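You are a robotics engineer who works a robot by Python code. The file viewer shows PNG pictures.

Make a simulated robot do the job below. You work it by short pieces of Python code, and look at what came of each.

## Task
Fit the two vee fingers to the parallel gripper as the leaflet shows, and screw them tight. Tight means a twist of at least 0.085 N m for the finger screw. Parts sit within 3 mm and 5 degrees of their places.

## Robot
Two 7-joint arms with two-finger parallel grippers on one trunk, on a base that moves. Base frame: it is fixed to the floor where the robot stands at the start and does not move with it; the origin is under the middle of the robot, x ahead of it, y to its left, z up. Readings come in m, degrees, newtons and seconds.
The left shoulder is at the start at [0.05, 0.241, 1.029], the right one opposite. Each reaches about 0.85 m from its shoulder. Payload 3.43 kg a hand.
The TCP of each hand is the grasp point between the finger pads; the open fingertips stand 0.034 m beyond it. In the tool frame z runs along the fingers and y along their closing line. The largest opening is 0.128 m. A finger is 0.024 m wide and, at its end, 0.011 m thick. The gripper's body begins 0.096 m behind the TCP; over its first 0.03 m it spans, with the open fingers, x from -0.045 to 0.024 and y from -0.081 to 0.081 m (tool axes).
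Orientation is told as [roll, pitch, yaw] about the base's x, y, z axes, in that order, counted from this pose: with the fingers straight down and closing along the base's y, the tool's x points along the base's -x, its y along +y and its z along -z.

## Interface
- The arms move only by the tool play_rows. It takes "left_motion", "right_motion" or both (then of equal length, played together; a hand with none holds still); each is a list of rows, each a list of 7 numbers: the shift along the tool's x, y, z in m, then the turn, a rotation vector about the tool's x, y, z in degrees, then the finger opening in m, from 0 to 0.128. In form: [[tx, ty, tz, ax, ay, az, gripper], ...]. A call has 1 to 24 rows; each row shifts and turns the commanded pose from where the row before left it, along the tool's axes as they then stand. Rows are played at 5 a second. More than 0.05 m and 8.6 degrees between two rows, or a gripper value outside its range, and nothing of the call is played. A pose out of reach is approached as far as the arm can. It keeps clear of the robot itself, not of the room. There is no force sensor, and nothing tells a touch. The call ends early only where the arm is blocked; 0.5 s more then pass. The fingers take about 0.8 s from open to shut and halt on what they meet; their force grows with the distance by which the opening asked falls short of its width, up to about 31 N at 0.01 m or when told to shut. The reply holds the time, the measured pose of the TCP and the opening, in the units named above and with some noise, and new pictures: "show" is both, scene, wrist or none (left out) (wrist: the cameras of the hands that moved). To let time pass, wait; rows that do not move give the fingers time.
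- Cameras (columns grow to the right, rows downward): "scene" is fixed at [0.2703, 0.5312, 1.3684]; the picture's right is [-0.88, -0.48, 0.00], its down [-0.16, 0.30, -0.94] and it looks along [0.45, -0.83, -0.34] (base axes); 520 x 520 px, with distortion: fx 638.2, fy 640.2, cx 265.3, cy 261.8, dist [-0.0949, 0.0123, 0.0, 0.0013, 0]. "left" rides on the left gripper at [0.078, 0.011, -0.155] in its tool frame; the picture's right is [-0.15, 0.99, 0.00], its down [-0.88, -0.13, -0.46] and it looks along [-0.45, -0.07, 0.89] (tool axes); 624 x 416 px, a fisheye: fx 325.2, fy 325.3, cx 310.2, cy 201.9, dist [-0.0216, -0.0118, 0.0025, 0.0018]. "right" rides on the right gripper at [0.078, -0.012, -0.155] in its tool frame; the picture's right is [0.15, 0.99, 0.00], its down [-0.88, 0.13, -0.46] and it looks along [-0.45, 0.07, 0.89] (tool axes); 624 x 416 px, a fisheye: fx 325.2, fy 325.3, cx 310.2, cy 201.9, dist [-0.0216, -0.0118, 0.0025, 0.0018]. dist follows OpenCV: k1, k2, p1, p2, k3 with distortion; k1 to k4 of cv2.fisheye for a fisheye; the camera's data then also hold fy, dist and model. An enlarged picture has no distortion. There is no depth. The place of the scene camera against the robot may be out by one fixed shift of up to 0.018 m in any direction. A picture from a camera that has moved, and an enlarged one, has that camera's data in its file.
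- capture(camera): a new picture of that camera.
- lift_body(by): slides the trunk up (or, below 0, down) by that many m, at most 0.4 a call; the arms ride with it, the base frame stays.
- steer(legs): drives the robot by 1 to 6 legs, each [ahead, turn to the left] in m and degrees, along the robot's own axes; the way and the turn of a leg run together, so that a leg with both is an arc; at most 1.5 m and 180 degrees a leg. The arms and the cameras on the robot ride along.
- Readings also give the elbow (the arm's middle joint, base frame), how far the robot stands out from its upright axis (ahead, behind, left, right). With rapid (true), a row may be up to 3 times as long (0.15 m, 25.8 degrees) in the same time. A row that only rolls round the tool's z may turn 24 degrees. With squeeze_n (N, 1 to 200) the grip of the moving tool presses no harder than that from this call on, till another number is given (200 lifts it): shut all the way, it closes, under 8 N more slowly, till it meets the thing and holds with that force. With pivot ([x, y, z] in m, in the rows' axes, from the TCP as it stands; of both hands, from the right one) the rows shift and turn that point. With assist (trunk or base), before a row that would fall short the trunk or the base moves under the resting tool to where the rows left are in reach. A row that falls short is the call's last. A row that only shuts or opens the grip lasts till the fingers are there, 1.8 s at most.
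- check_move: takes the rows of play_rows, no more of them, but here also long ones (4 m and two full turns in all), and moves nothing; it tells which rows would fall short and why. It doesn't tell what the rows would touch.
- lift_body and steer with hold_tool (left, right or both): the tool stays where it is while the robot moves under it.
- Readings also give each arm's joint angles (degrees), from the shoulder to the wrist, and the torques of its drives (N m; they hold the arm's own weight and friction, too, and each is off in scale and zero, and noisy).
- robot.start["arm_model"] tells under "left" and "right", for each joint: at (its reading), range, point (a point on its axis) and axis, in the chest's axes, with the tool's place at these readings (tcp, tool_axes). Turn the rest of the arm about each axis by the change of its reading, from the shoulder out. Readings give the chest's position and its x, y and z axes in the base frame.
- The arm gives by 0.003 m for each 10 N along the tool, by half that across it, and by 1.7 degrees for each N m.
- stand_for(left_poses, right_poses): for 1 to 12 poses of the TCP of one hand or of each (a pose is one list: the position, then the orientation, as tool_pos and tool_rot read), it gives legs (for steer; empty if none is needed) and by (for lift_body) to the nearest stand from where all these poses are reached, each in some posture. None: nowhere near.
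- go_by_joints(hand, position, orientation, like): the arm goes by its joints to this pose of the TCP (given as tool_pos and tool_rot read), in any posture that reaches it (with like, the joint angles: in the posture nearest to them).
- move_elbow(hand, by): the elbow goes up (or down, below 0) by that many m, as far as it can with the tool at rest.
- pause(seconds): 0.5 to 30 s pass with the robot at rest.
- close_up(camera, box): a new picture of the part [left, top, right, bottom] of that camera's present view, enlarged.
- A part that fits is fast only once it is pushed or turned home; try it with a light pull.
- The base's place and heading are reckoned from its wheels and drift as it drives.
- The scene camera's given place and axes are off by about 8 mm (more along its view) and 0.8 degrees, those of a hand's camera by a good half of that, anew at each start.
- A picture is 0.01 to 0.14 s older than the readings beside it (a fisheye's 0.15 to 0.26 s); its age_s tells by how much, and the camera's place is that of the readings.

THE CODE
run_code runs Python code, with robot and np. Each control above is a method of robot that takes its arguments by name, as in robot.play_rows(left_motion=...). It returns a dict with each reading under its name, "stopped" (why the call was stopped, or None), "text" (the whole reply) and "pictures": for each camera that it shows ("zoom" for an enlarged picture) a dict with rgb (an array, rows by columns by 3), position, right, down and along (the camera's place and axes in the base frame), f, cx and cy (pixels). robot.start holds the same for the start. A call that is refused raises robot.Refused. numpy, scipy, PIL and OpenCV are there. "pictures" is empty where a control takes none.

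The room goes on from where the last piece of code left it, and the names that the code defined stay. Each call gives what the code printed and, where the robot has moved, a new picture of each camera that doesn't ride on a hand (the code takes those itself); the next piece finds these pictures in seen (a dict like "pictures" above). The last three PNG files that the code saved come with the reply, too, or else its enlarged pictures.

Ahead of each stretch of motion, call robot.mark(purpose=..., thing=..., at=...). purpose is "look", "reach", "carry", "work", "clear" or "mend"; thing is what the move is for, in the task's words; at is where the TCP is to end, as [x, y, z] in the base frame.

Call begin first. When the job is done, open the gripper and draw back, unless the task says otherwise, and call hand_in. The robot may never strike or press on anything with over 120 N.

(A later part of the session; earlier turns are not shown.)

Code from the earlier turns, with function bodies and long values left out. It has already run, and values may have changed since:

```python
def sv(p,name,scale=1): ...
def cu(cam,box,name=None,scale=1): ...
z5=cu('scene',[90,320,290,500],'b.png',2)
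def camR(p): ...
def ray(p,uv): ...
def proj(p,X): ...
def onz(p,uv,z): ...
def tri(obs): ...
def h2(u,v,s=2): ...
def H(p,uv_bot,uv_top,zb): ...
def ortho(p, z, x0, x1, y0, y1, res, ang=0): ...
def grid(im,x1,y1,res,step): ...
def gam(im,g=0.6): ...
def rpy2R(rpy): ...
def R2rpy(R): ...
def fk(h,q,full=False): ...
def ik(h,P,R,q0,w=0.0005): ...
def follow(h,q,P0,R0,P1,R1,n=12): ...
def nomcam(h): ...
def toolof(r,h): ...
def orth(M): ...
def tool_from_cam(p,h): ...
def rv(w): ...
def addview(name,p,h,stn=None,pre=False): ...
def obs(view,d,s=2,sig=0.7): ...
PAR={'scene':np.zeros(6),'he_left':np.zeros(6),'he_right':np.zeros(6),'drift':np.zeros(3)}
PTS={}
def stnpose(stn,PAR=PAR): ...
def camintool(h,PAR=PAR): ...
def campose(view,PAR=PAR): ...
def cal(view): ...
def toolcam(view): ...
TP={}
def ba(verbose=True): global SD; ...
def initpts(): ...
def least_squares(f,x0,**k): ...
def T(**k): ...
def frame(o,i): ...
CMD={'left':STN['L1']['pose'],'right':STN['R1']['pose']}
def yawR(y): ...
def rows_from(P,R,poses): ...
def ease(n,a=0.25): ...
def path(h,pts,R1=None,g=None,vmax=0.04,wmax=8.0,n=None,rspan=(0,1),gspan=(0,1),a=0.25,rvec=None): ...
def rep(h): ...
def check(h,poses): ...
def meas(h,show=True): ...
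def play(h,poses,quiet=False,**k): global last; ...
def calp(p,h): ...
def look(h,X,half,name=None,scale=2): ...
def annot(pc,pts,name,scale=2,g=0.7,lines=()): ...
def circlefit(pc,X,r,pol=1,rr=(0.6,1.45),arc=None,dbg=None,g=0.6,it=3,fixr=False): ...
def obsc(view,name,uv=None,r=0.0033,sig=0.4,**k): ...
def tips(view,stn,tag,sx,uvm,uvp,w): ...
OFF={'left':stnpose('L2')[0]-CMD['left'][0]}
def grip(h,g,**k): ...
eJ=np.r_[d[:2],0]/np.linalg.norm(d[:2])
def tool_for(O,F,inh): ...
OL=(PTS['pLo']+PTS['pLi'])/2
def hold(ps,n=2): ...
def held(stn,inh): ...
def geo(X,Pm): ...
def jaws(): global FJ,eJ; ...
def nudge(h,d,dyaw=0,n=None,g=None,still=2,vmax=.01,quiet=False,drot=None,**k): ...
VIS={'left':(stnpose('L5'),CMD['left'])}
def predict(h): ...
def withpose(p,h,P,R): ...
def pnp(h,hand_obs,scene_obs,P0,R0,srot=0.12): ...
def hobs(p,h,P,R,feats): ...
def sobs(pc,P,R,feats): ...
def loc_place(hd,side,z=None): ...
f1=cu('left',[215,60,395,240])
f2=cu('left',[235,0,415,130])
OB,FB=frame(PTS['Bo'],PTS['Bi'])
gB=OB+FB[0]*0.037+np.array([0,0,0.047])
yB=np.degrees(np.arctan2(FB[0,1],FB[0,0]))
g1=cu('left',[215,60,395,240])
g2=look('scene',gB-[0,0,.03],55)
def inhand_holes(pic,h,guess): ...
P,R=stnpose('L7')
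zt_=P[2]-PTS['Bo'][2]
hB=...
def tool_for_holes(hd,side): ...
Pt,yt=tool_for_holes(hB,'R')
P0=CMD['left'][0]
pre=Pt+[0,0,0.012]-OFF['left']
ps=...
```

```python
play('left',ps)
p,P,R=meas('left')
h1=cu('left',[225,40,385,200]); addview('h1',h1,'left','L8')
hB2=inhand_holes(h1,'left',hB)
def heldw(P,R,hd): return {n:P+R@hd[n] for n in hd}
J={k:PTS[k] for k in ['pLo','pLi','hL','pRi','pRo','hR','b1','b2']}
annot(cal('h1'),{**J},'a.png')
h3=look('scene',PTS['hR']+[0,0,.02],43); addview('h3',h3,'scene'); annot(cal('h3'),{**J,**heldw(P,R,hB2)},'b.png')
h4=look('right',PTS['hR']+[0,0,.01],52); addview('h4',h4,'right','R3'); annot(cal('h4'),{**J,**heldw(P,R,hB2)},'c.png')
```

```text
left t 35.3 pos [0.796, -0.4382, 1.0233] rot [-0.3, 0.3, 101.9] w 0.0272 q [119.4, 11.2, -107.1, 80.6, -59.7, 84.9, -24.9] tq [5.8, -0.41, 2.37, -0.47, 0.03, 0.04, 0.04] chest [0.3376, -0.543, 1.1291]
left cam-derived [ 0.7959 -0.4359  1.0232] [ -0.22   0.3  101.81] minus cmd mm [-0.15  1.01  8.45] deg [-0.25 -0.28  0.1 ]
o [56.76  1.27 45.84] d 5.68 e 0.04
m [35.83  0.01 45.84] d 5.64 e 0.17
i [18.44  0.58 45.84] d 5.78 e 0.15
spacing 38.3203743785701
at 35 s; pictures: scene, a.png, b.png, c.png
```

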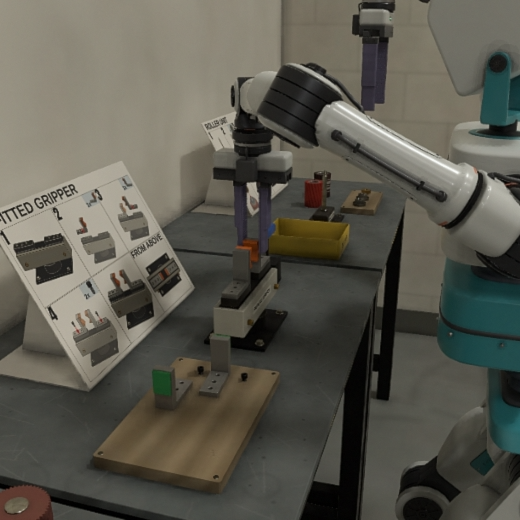

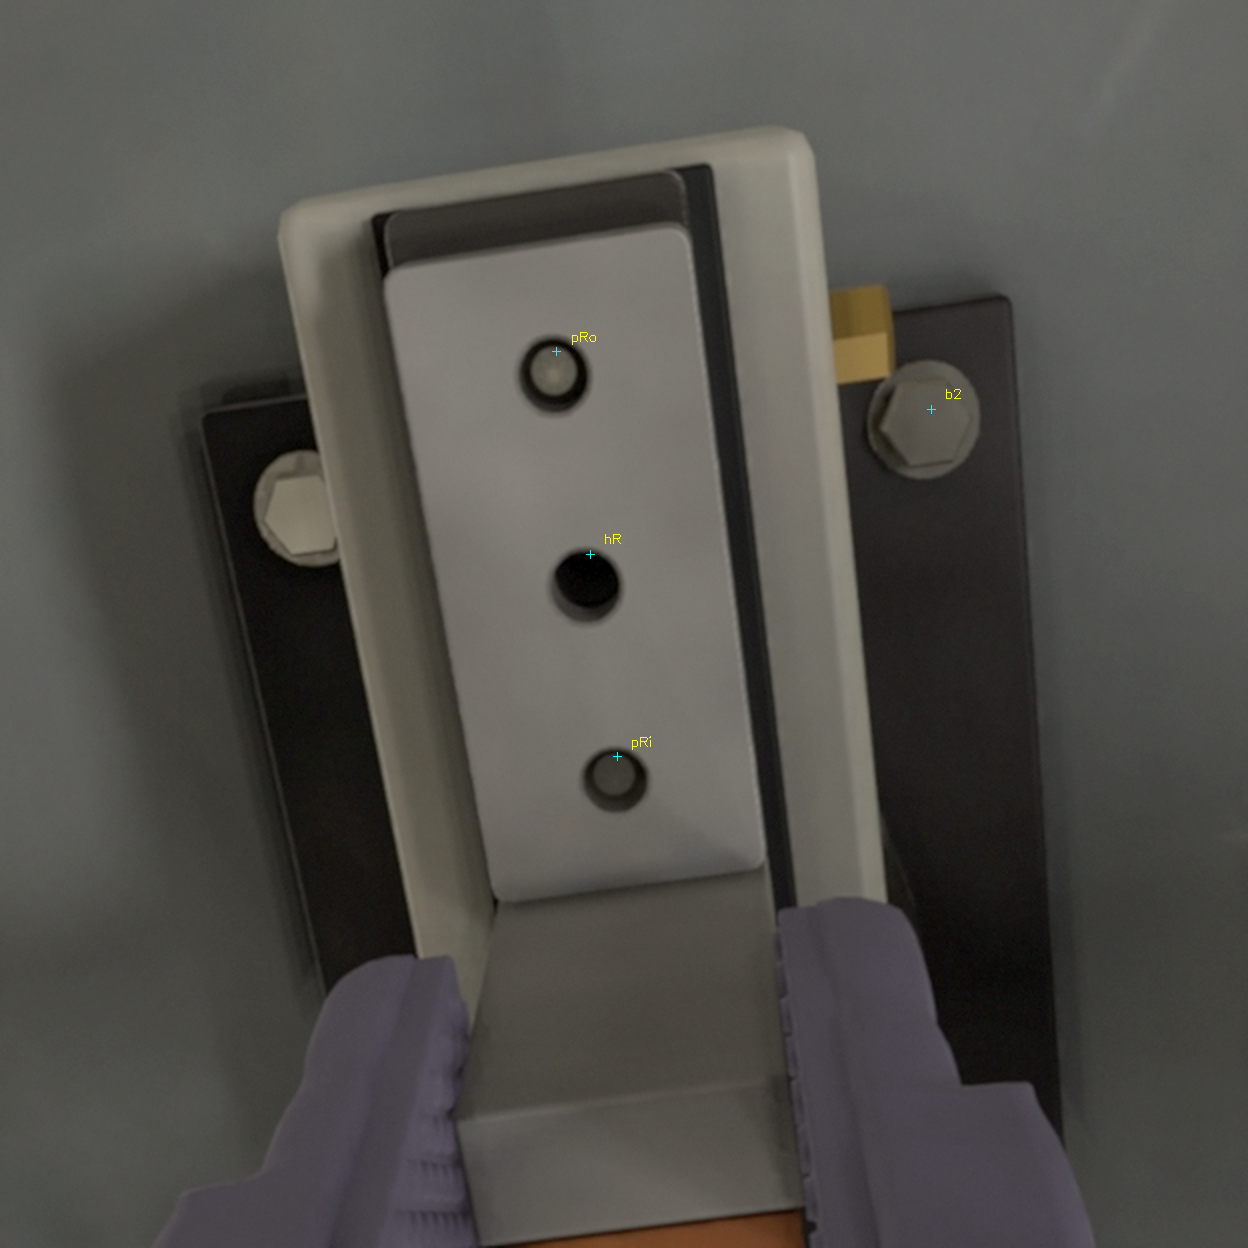

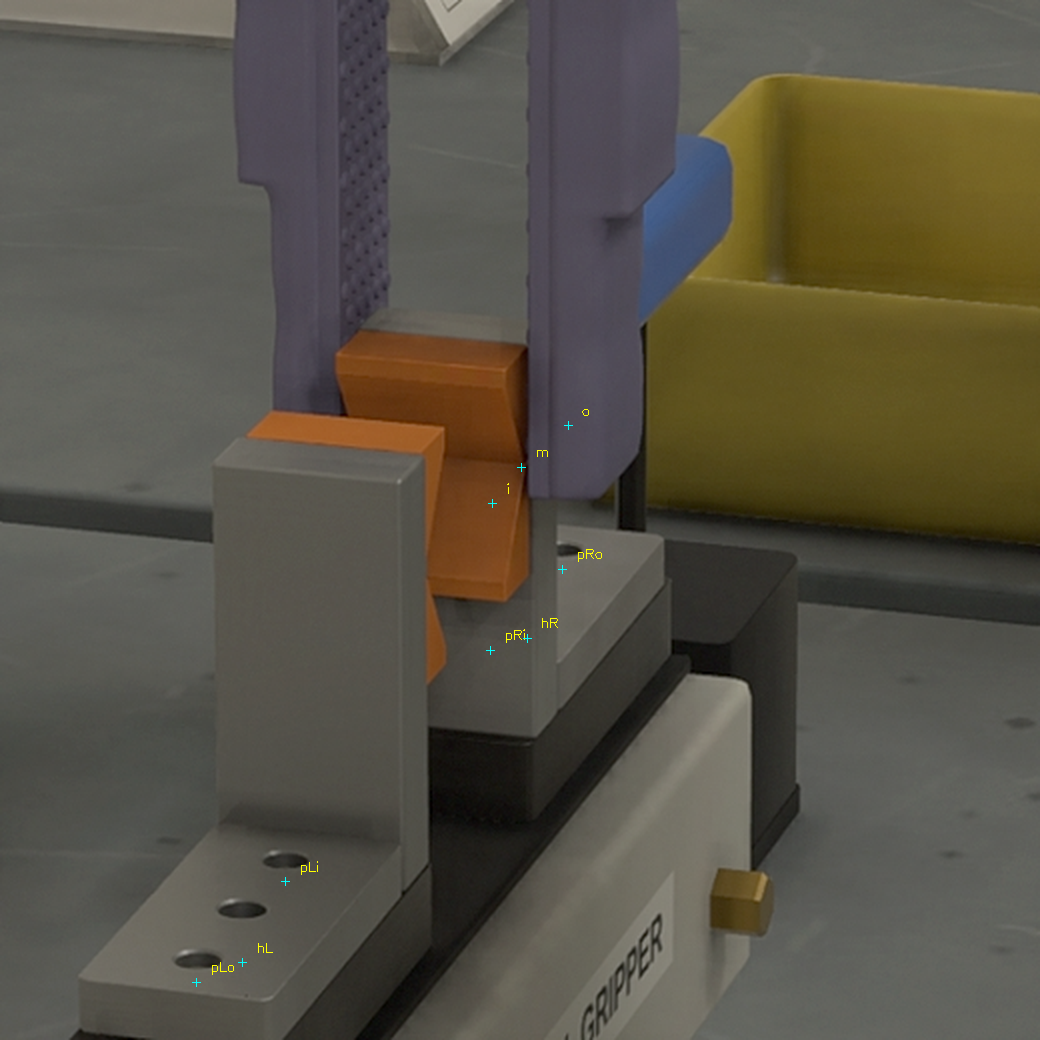

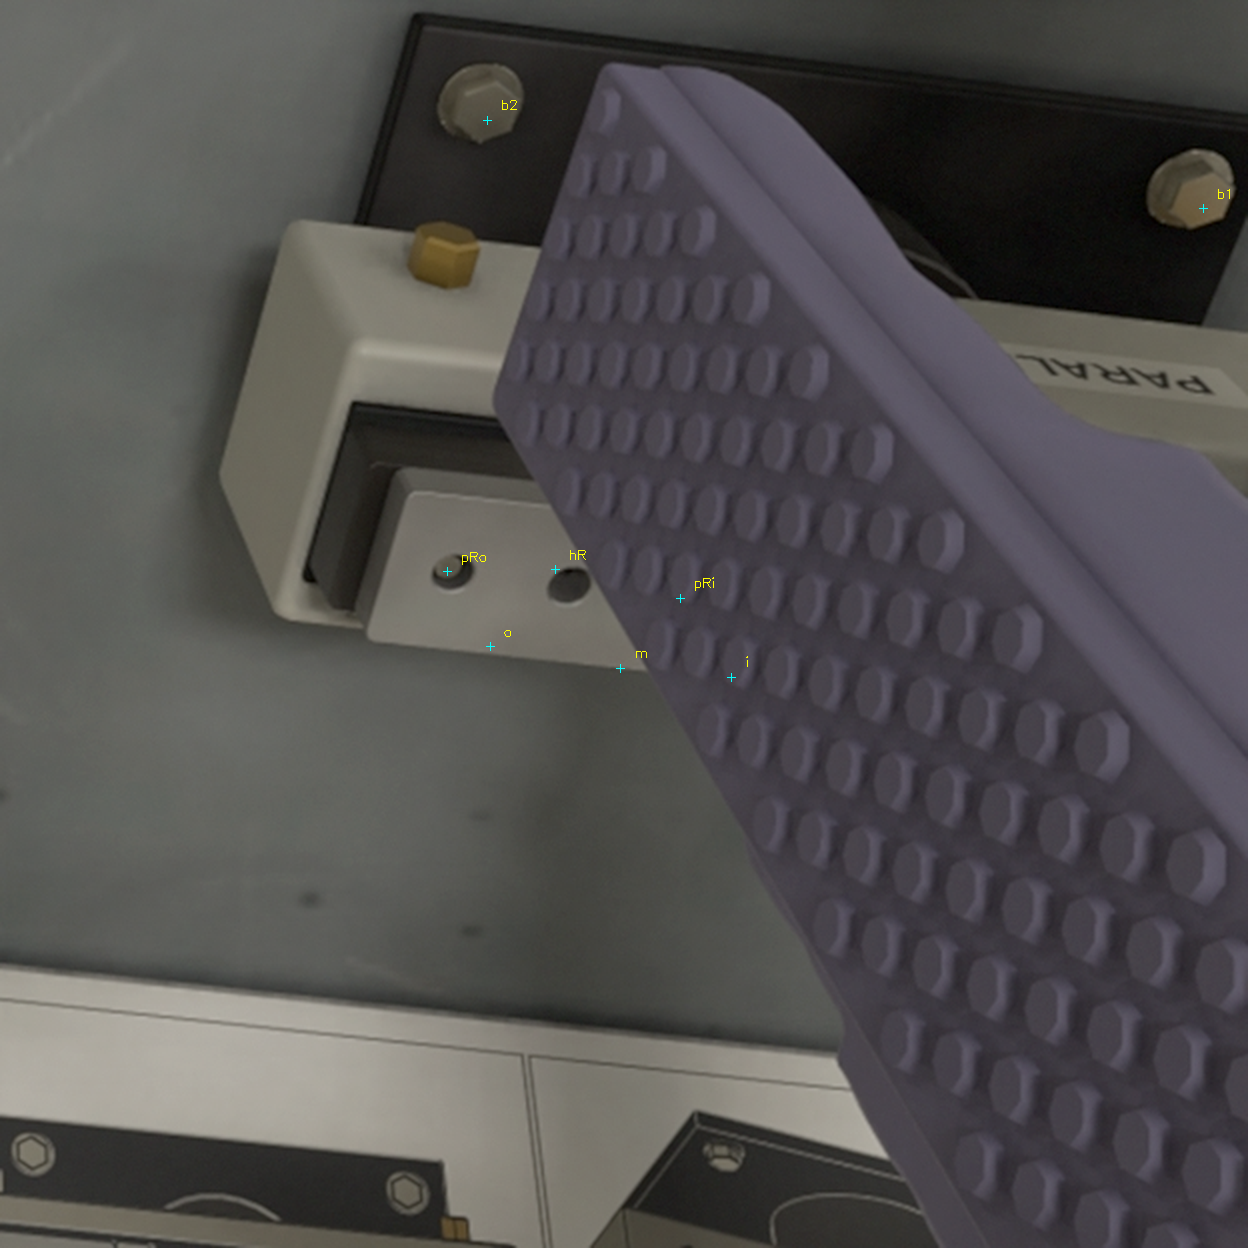

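```python
P0,R0_=CMD['left']
robot.mark(purpose='clear',thing='second vee finger',at=(P0+[0,0,.05]).tolist())
ps=[(P0+[0,0,.003],R0_,0.0),(P0+[0,0,.006],R0_,0.0),(P0+[0,0,.0075],R0_,0.0),(P0+[0,0,.0075],R0_,0.045)]
play('left',hold(ps,1))
p,P,R=meas('left')
i1=cu('left',[225,40,385,200],'a.png',2)
i2=look('scene',(PTS['hR']+PTS['hL'])/2+[0,0,.025],48,'b.png')
i3=cu('scene',[90,320,290,500]); sv(np.hstack([z5['rgb'],i3['rgb']]),'c.png',1.4)
```

```text
left t 37.0 pos [0.7952, -0.4367, 1.0214] rot [-0.1, -0.2, 101.9] w 0.045 q [119.5, 11.0, -107.2, 80.6, -59.8, 85.2, -24.7] tq [9.93, 0.34, 8.26, -2.41, 0.08, -0.04, 0.0] chest [0.3391, -0.5431, 1.128]
left cam-derived [ 0.7957 -0.4343  1.0233] [ -0.16  -0.22 101.84] minus cmd mm [-0.35  2.56  1.05] deg [ 0.25 -0.11  0.13]
at 37 s; pictures: scene, a.png, b.png, c.png
```

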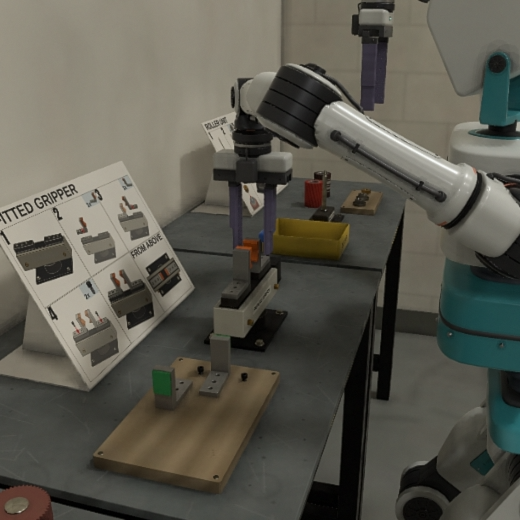

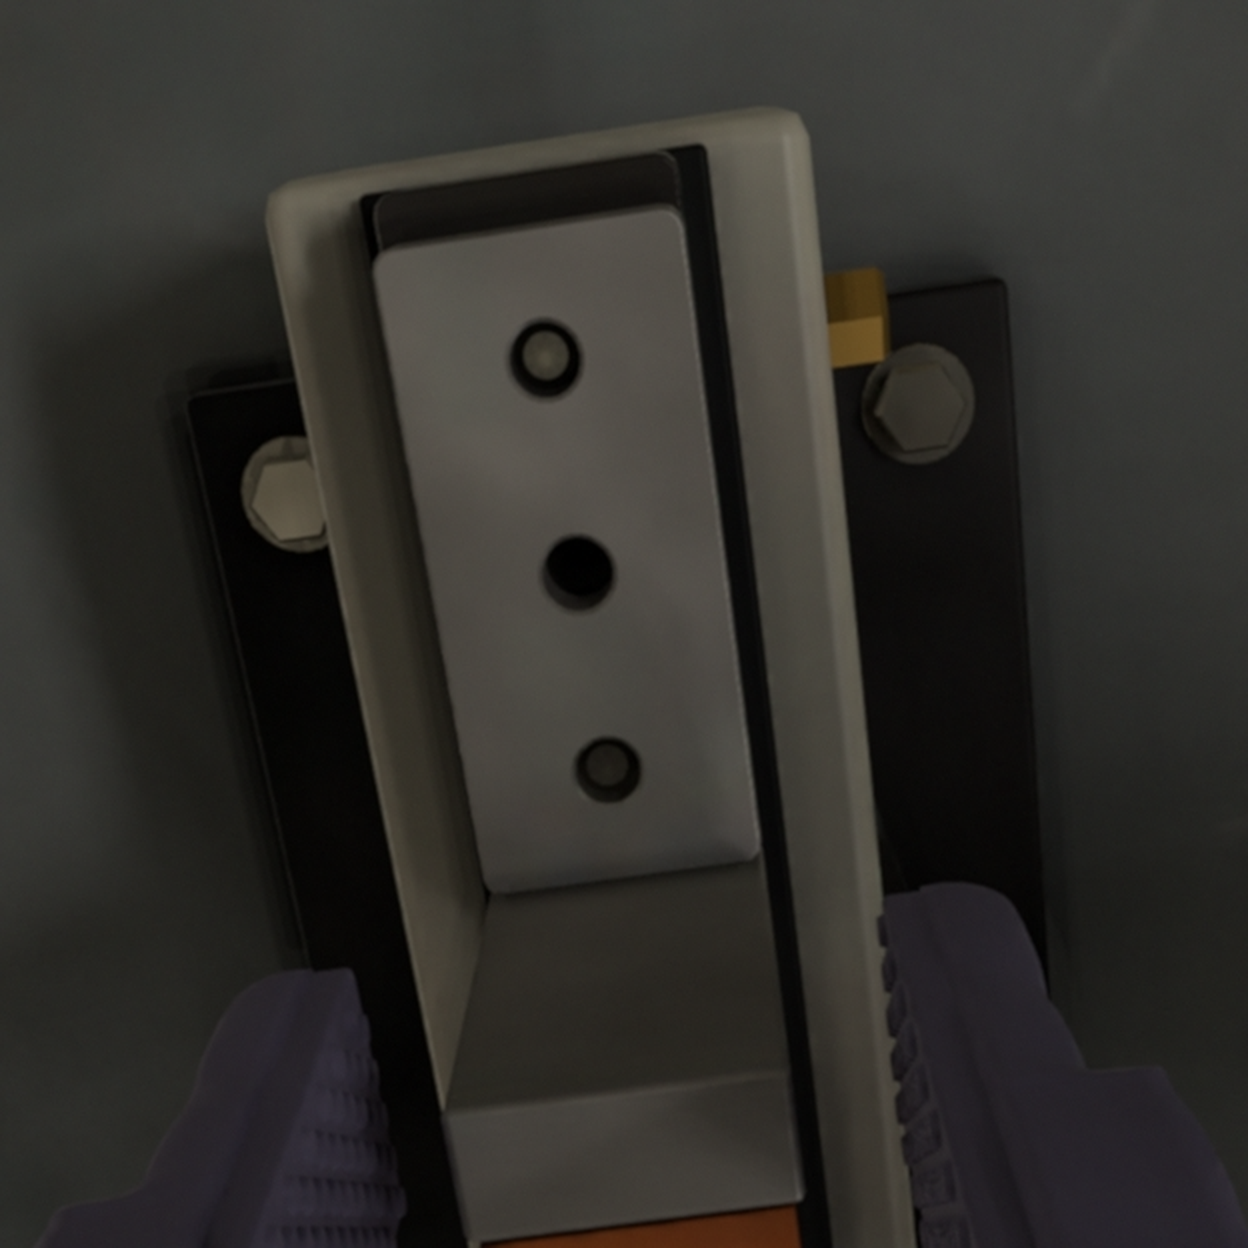

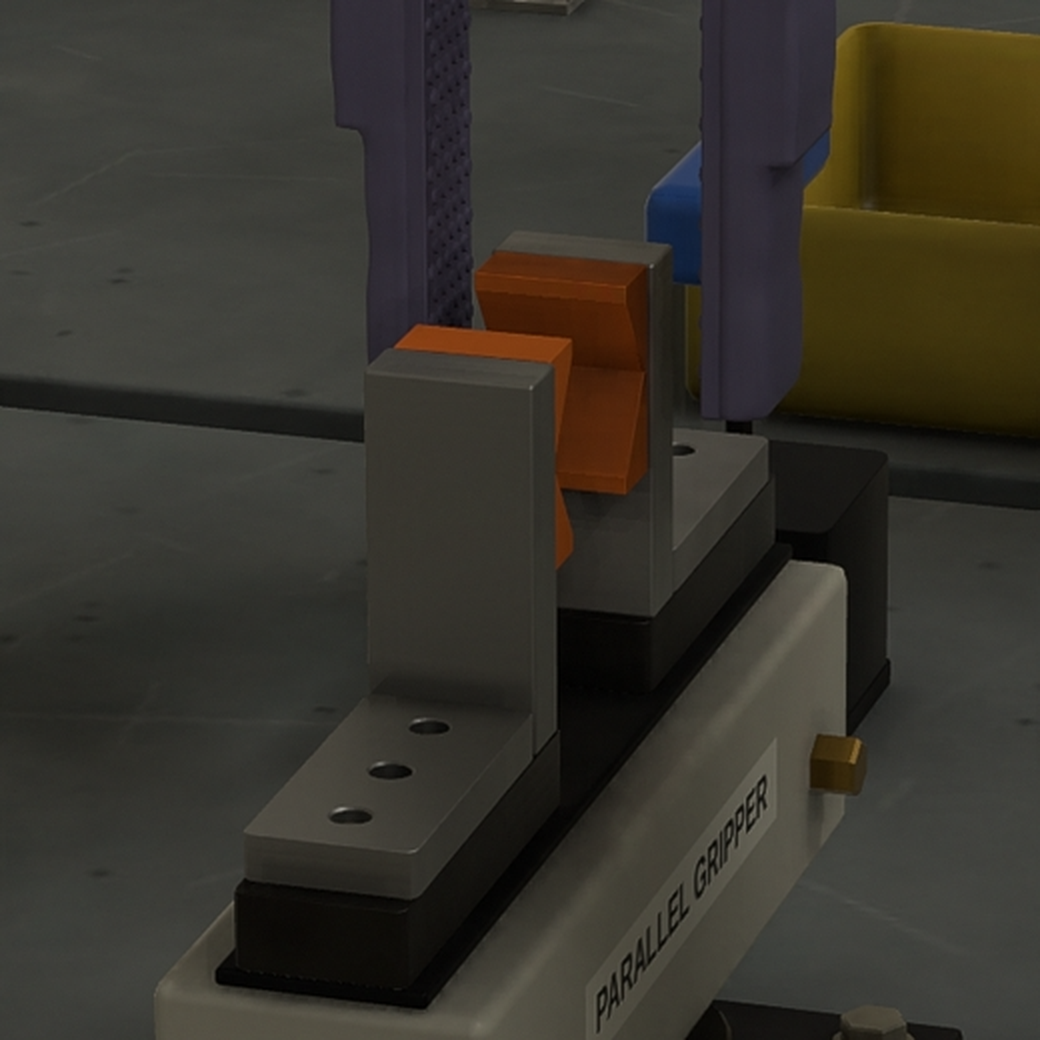

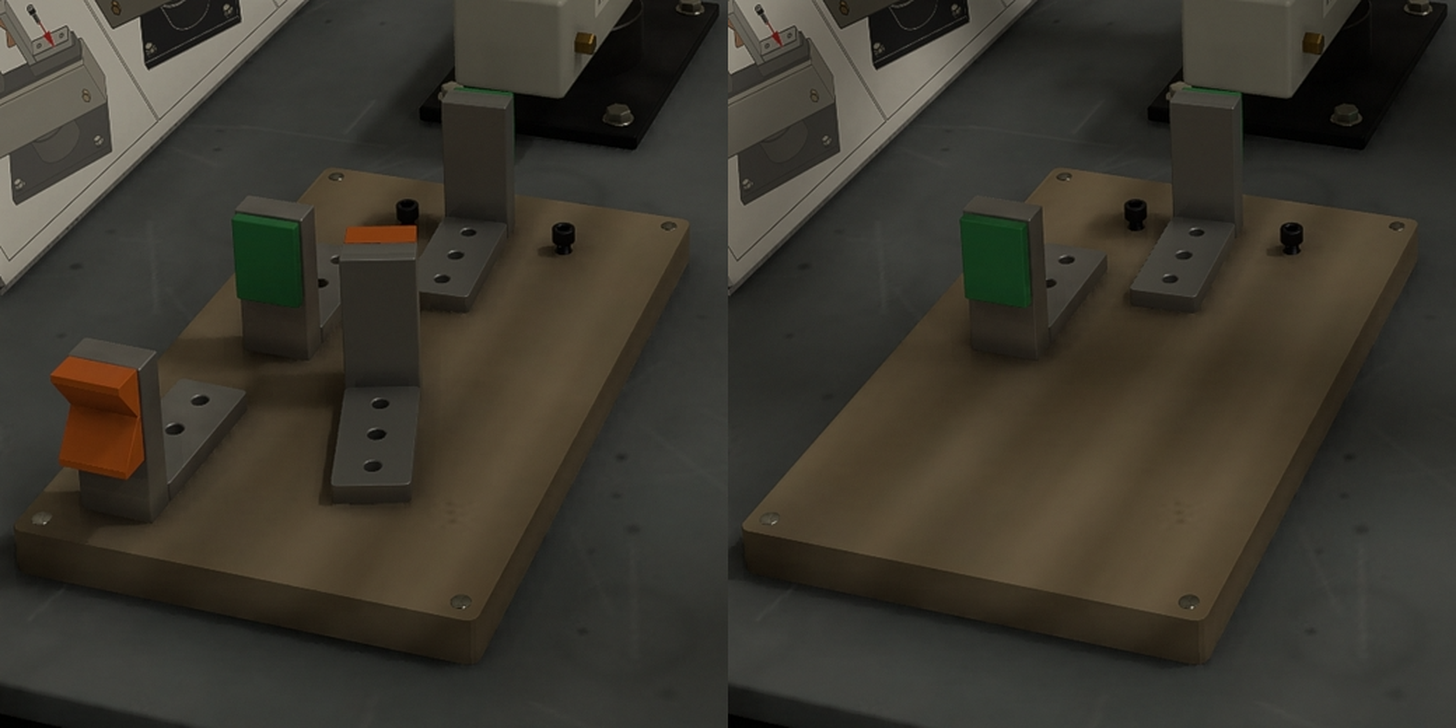

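```python
j1=look('scene',PTS['sc1'],22); addview('j1',j1,'scene')
def ring(C,r,n=48): t=np.linspace(0,2*np.pi,n); return C+np.c_[r*np.cos(t),r*np.sin(t),0*t]
C=PTS['sc1']; annot(cal('j1'),{},'a.png',g=0.45,lines=[ring(C,.005),ring(C-[0,0,.007],.005),ring(np.r_[C[:2],.8667],.0032)])
j2=cu('scene',[82,278,102,298],'b.png',1)
OG,FG=frame(PTS['G1o'],PTS['G1i'])
for n in ('sc1','sc2'): print(n,PTS[n],np.round(FG@(PTS[n]-OG)*1000,1))
print(np.degrees(np.arctan2(FG[0,1],FG[0,0])))
print(onz(cal('z5'),h2(680,886),.8667),PAR['z_bscrew'],PAR['z_foot'])
```

```text
sc1 [ 0.6891 -0.2173  0.8776] [ 26.5 -39.5   3. ]
sc2 [ 0.758  -0.2031  0.8775] [31.3 30.7  3. ]
-74.45046152498995
[ 0.5984 -0.001   0.8667] [866.7688] [874.5738]
at 37 s; pictures: a.png, b.png
```

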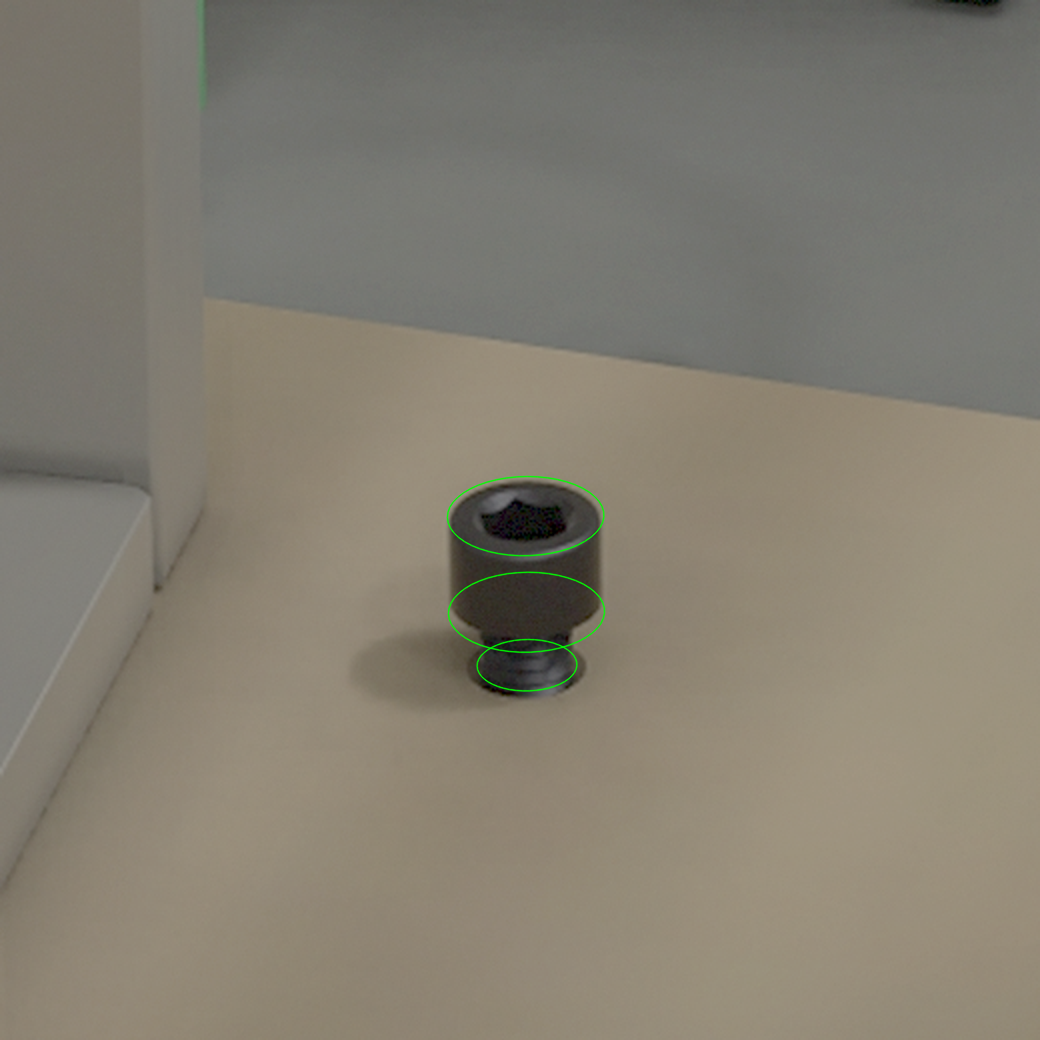

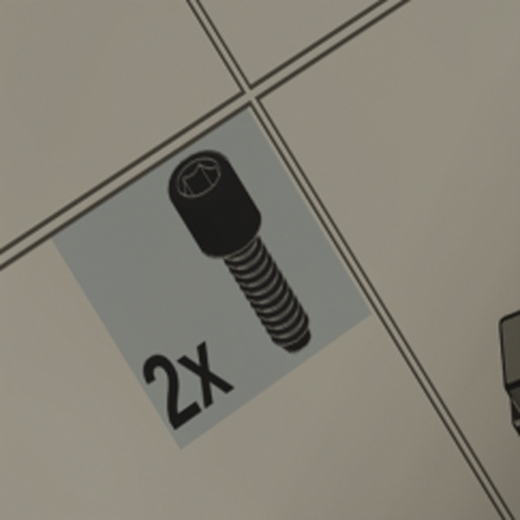

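```python
gS=np.r_[PTS['sc1'][:2],0.904]
robot.mark(purpose='reach',thing='first finger screw',at=gS.tolist())
P0=CMD['left'][0]; OFF['left']=np.array([-.0005,.0008,0]); pre=gS+[0,0,.028]-OFF['left']
ps=hold(path('left',[P0+[0,0,.05],[0.72,-0.29,1.06],[pre[0],pre[1],1.01],pre],yawR(195),0.022,vmax=.036,rspan=(.13,.8),gspan=(.2,.5)))
print(len(ps),check('left',ps)); play('left',ps)
p,P,R=meas('left')
ST={k:v for k,v in PTS.items() if k[0] in 'Gscb' and k[:2]!='sc' or k[:2]=='sc'}
k1=cu('left',[245,95,375,225]); addview('k1',k1,'left','L9'); annot(cal('k1'),ST,'a.png')
k2=cu('left',[200,0,440,160]); addview('k2',k2,'left','L9'); annot(cal('k2'),ST,'b.png')
k3=look('scene',PTS['sc1']+[0,0,.015],43); addview('k3',k3,'scene')
annot(cal('k3'),{f'{sx}{sy}':P+R@np.array([.012*sx,sy*.012,.034]) for sx in(-1,1) for sy in(-1,1)},'c.png')
```

```text
24 every row is in reach
left t 41.9 pos [0.6894, -0.2196, 0.9312] rot [-0.1, 0.0, -165.0] w 0.0222 q [125.4, 53.9, -124.9, 116.4, -74.1, 76.8, 59.1] tq [7.78, -3.04, 8.52, -0.99, 0.07, -0.1, 0.04] chest [0.3393, -0.5435, 1.1259]
left cam-derived [ 0.688  -0.2172  0.9311] [   0.05    0.17 -164.91] minus cmd mm [-1.58  0.9  -0.94] deg [-0.   -0.18  0.09]
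at 42 s; pictures: scene, a.png, b.png, c.png
```

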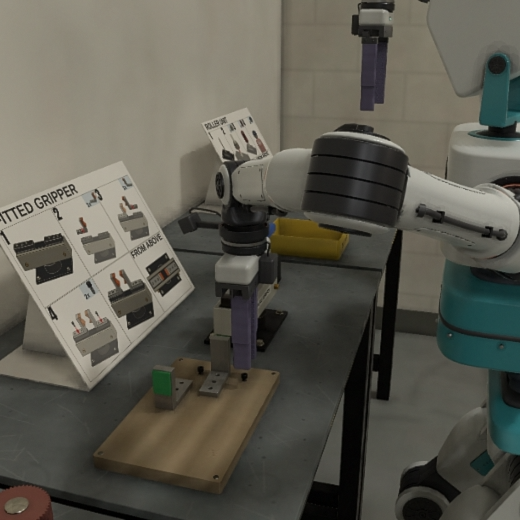

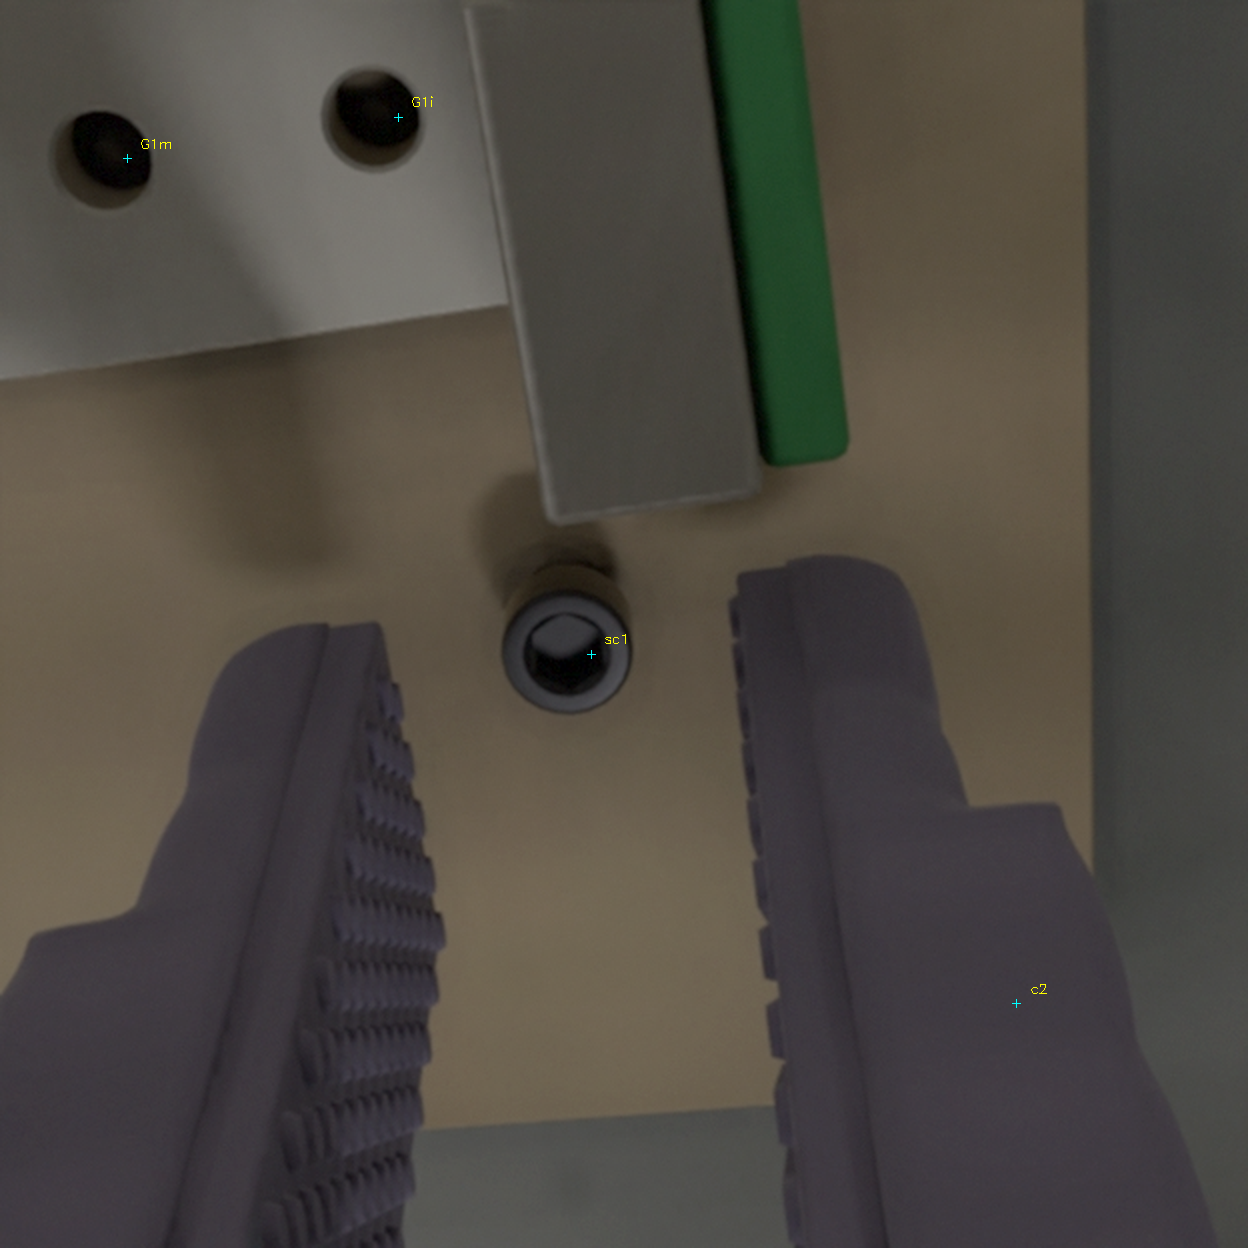

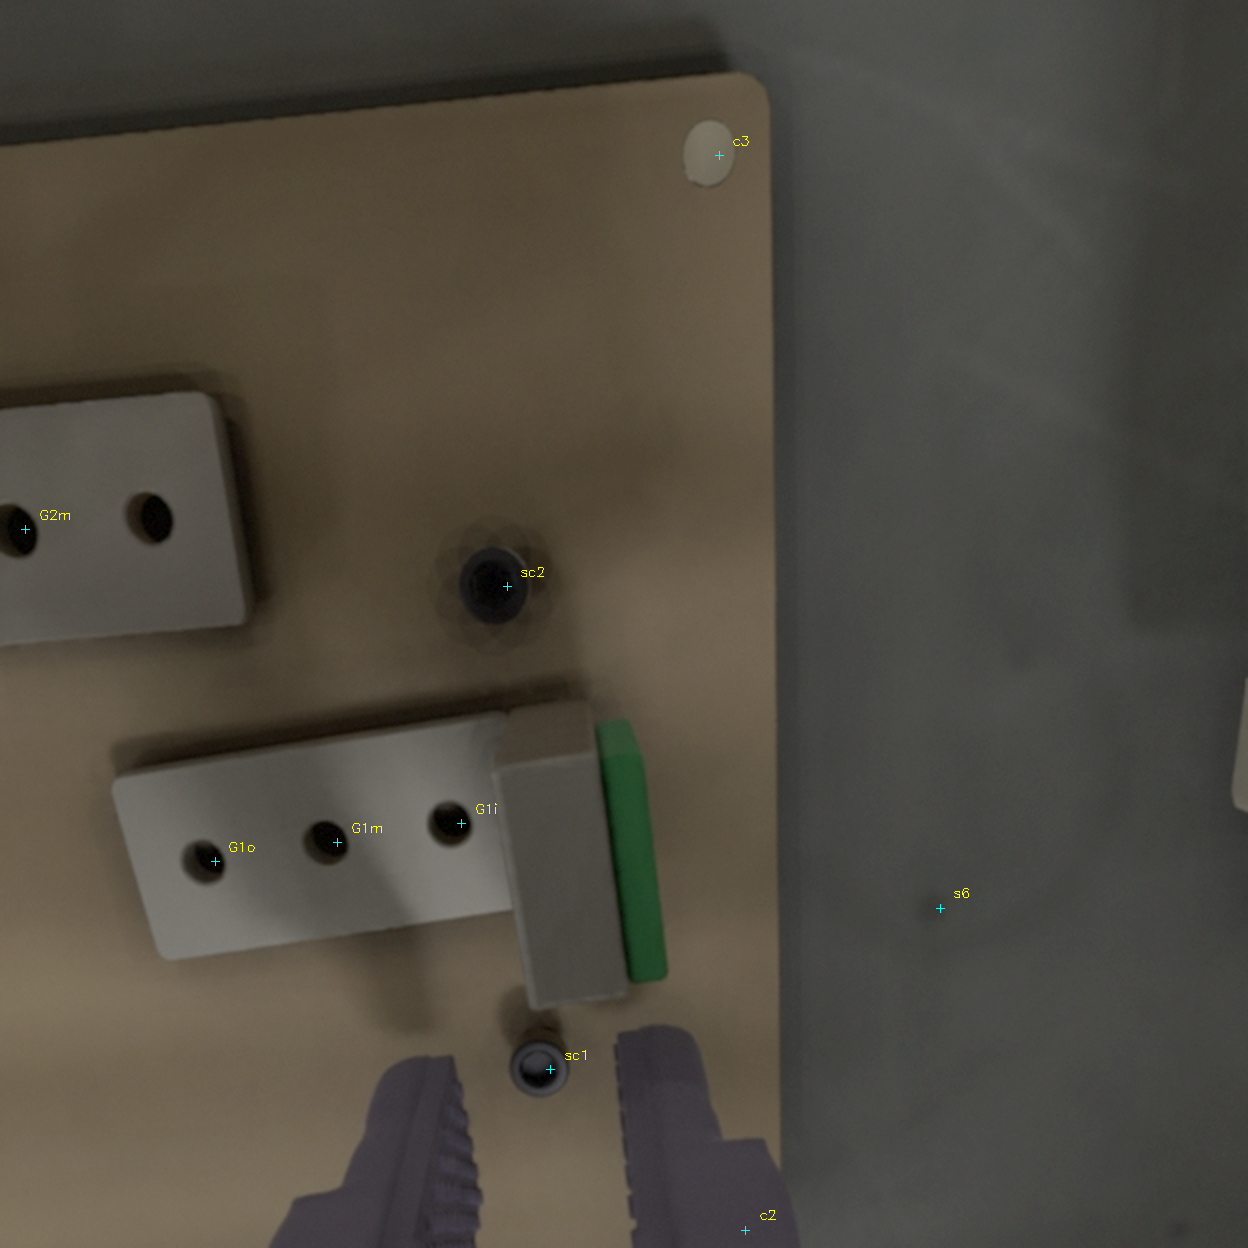

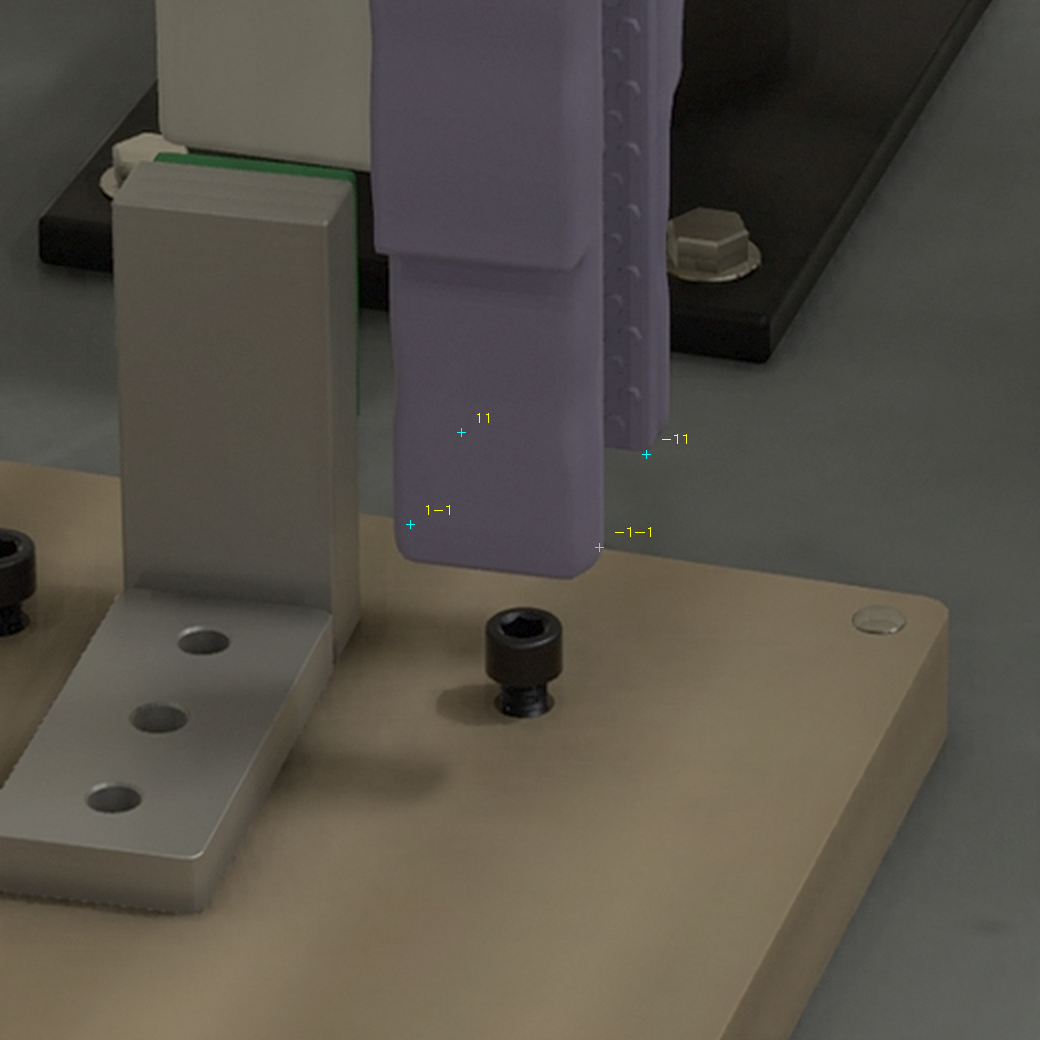

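```python
obsc('k1','G1i',(373,119)); obsc('k1','G1m',(101,159)); obsc('k2','G1o',(203,861)); obsc('k2','c3',(708,153),r=.0035,pol=-1)
obs('k1',dict(sc1=(567,653))); obs('k2',dict(sc2=(494,585))); obs('k3',dict(sc1=(524,624),c2=(879,620),G1o=(113,797),G1m=(158,717),G1i=(203,641)))
obs('j1',dict(sc1=(525,519)),sig=1.0)
tips('k1','L9','t9a',1,(379,622),(739,574),.024)
obs('k3',{'t9b':(645,451)},sig=1.5); TP['t9b']=('L9',np.array([-.0118,.0122,.034]),[.3,.3,.3])
ba(); P,R=stnpose('L9'); VIS['left']=((P,R),CMD['left'])
for n in TP:
    if n[:2]=='t9': print(n,np.round(R.T@(PTS[n]-P)*1000,2))
print('screw in tool',R.T@(PTS['sc1']-P)*1000,R2rpy(R),PTS['sc1'],PAR['z_bscrew'])
```

```text
k1 G1i [372.4 118.2] d 6.39 e 0.04
k1 G1m [102.7 160.2] d 6.62 e 0.02
k2 G1o [203.3 861.9] d 6.37 e 0.06
k2 c3 [708.3 152.6] d 6.56 e 0.04
z5 n 15 rms 0.32 {}
z8 n 5 rms 0.37 {}
a1 n 18 rms 0.32 {}
a3 n 21 rms 0.29 {}
zl n 8 rms 0.18 {}
zr n 6 rms 0.19 {}
z6 n 8 rms 0.26 {}
a2 n 12 rms 0.24 {}
a5 n 10 rms 0.33 {}
b1 n 6 rms 0.18 {}
b2 n 7 rms 0.22 {}
b3 n 8 rms 0.32 {}
c3 n 3 rms 0.07 {}
d2 n 5 rms 0.26 {}
d1 n 2 rms 0.44 {}
d3 n 6 rms 0.13 {}
e1 n 8 rms 0.25 {}
f1 n 4 rms 0.13 {}
k1 n 5 rms 0.25 {}
k2 n 3 rms 0.22 {}
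k3 n 6 rms 0.50 {}
j1 n 1 rms 0.82 {}
scene [ -2.27 -19.54  -7.    -0.23   0.08  -0.46] +- [1.98 1.82 1.53 0.06 0.08 0.11]
he_left [-3.29  2.14  2.25  0.05 -0.07 -0.36] +- [0.45 0.37 0.47 0.09 0.1  0.11]
he_right [-1.38 -2.83  1.95  0.34 -0.01 -0.07] +- [1.46 1.4  1.37 0.12 0.13 0.14]
drift [-9.97 -4.26 -0.81] +- [1.73 2.45 0.18]
s_L0 [-0.41  0.51  0.44 -0.01 -0.02  0.02] +- [1.09 1.09 1.02 0.12 0.13 0.13]
s_R0 [ 0.34 -0.54  0.26 -0.04 -0.06 -0.05] +- [1.09 1.1  1.06 0.13 0.13 0.13]
s_L1 [ 0.2   0.31  0.39 -0.03 -0.    0.06] +- [0.82 0.81 0.82 0.1  0.11 0.07]
s_R1 [ 0.09  0.95 -0.29 -0.04  0.04  0.04] +- [0.93 0.9  0.98 0.11 0.11 0.1 ]
z_foot [874.79] +- [0.64]
z_bscrew [866.95] +- [0.65]
z_jaw [949.08] +- [0.61]
z_pin [953.85] +- [0.6]
z_table [848.98] +- [0.68]
z_schead [877.68] +- [0.64]
s_L2 [ 0.86  1.08  0.63 -0.02 -0.04  0.05] +- [0.58 0.61 0.55 0.12 0.12 0.07]
s_L4 [ 0.36  0.9  -0.18  0.03 -0.03 -0.05] +- [0.57 0.59 0.62 0.15 0.14 0.1 ]
s_L5 [-1.44 -0.37 -0.87  0.01  0.07  0.04] +- [0.63 0.61 0.58 0.11 0.12 0.09]
s_R2 [-0.24 -0.86 -0.27  0.03  0.03  0.03] +- [0.97 0.94 1.04 0.11 0.12 0.11]
s_L6 [-0.11 -0.67  0.09 -0.02  0.   -0.04] +- [0.68 0.72 0.8  0.15 0.15 0.14]
s_L7 [ 0. -0. -0.  0.  0. -0.] +- [1.2  1.2  1.2  0.15 0.15 0.15]
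s_L8 [-0. -0.  0. -0. -0. -0.] +- [1.2  1.2  1.2  0.15 0.15 0.15]
s_R3 [ 0. -0. -0.  0.  0. -0.] +- [1.2  1.2  1.2  0.15 0.15 0.15]
s_L9 [ 0.28 -1.17 -0.17 -0.02  0.05 -0.02] +- [0.55 0.56 0.61 0.14 0.14 0.1 ]
t9a- [ 11.82 -12.07  34.02]
t9a+ [11.81 12.09 34.02]
t9b [-11.62  12.11  34.08]
screw in tool [ 1.0141 -1.3177 53.1946] [   0.0498    0.1228 -164.9264] [ 0.689  -0.2169  0.8777] [866.9535]
at 42 s; pictures: none, as the robot has not moved
```

```python
tgt=PTS['sc1']+[0,0,.0268]
nudge('left',tgt-P,vmax=.012)
def tcam(p,h='left'): return withpose(p,h,np.zeros(3),np.eye(3))
def loc_board(sc,feats,tipsy=None):
    p=cu('left',[245,95,375,225]); P,R=predict('left'); R=tool_from_cam(p,'left')[1]
    p2=cu('left',[200,0,440,160])
    ho=hobs(p2,'left',P,R,feats)
    P,R=pnp('left',ho,[],P,R); VIS['left']=((P,R),CMD['left'])
    print('screw in tool',np.round(R.T@(PTS[sc]-P)*1000,2))
    annot(withpose(p,'left',P,R),{'s':PTS[sc]},'a.png',lines=[ring(PTS[sc],.005)])
    s=calp(look('scene',PTS[sc]+[0,0,.01],43),'scene')
    annot(s,{f'{sx}{sy}':P+R@np.array([.0118*sx,sy*.0121,.034]) for sx in(-1,1) for sy in(-1,1)},'b.png')
    return p,s,P,R
p,s,P,R=loc_board('sc1',[(PTS[n],.0032,{}) for n in('G1o','G1m','G1i')]+[(PTS['c3'],.0033,dict(pol=-1))])
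```

```text
left t 43.0 pos [0.6899, -0.218, 0.9048] rot [-0.1, 0.0, -164.9] w 0.0222 q [120.9, 54.5, -124.7, 116.7, -78.0, 74.6, 59.9] tq [7.83, -3.35, 8.77, -0.85, 0.06, -0.11, 0.03] chest [0.3393, -0.5435, 1.1264]
  feat d 6.33 e 0.08 shift [ 0.75 -0.54]
  feat d 6.48 e 0.08 shift [ 0.77 -0.5 ]
  feat d 6.40 e 0.07 shift [ 0.72 -0.31]
  feat d 6.59 e 0.02 shift [ 0.78 -0.65]
pnp [-0.73  0.45 -0.1   0.03  0.02  0.06] res [-0.7 -0.3 -0.2  0.2  1.8  0.1 -0.5  0. ]
screw in tool [ 0.49  0.59 26.7 ]
at 43 s; pictures: scene, a.png, b.png
```

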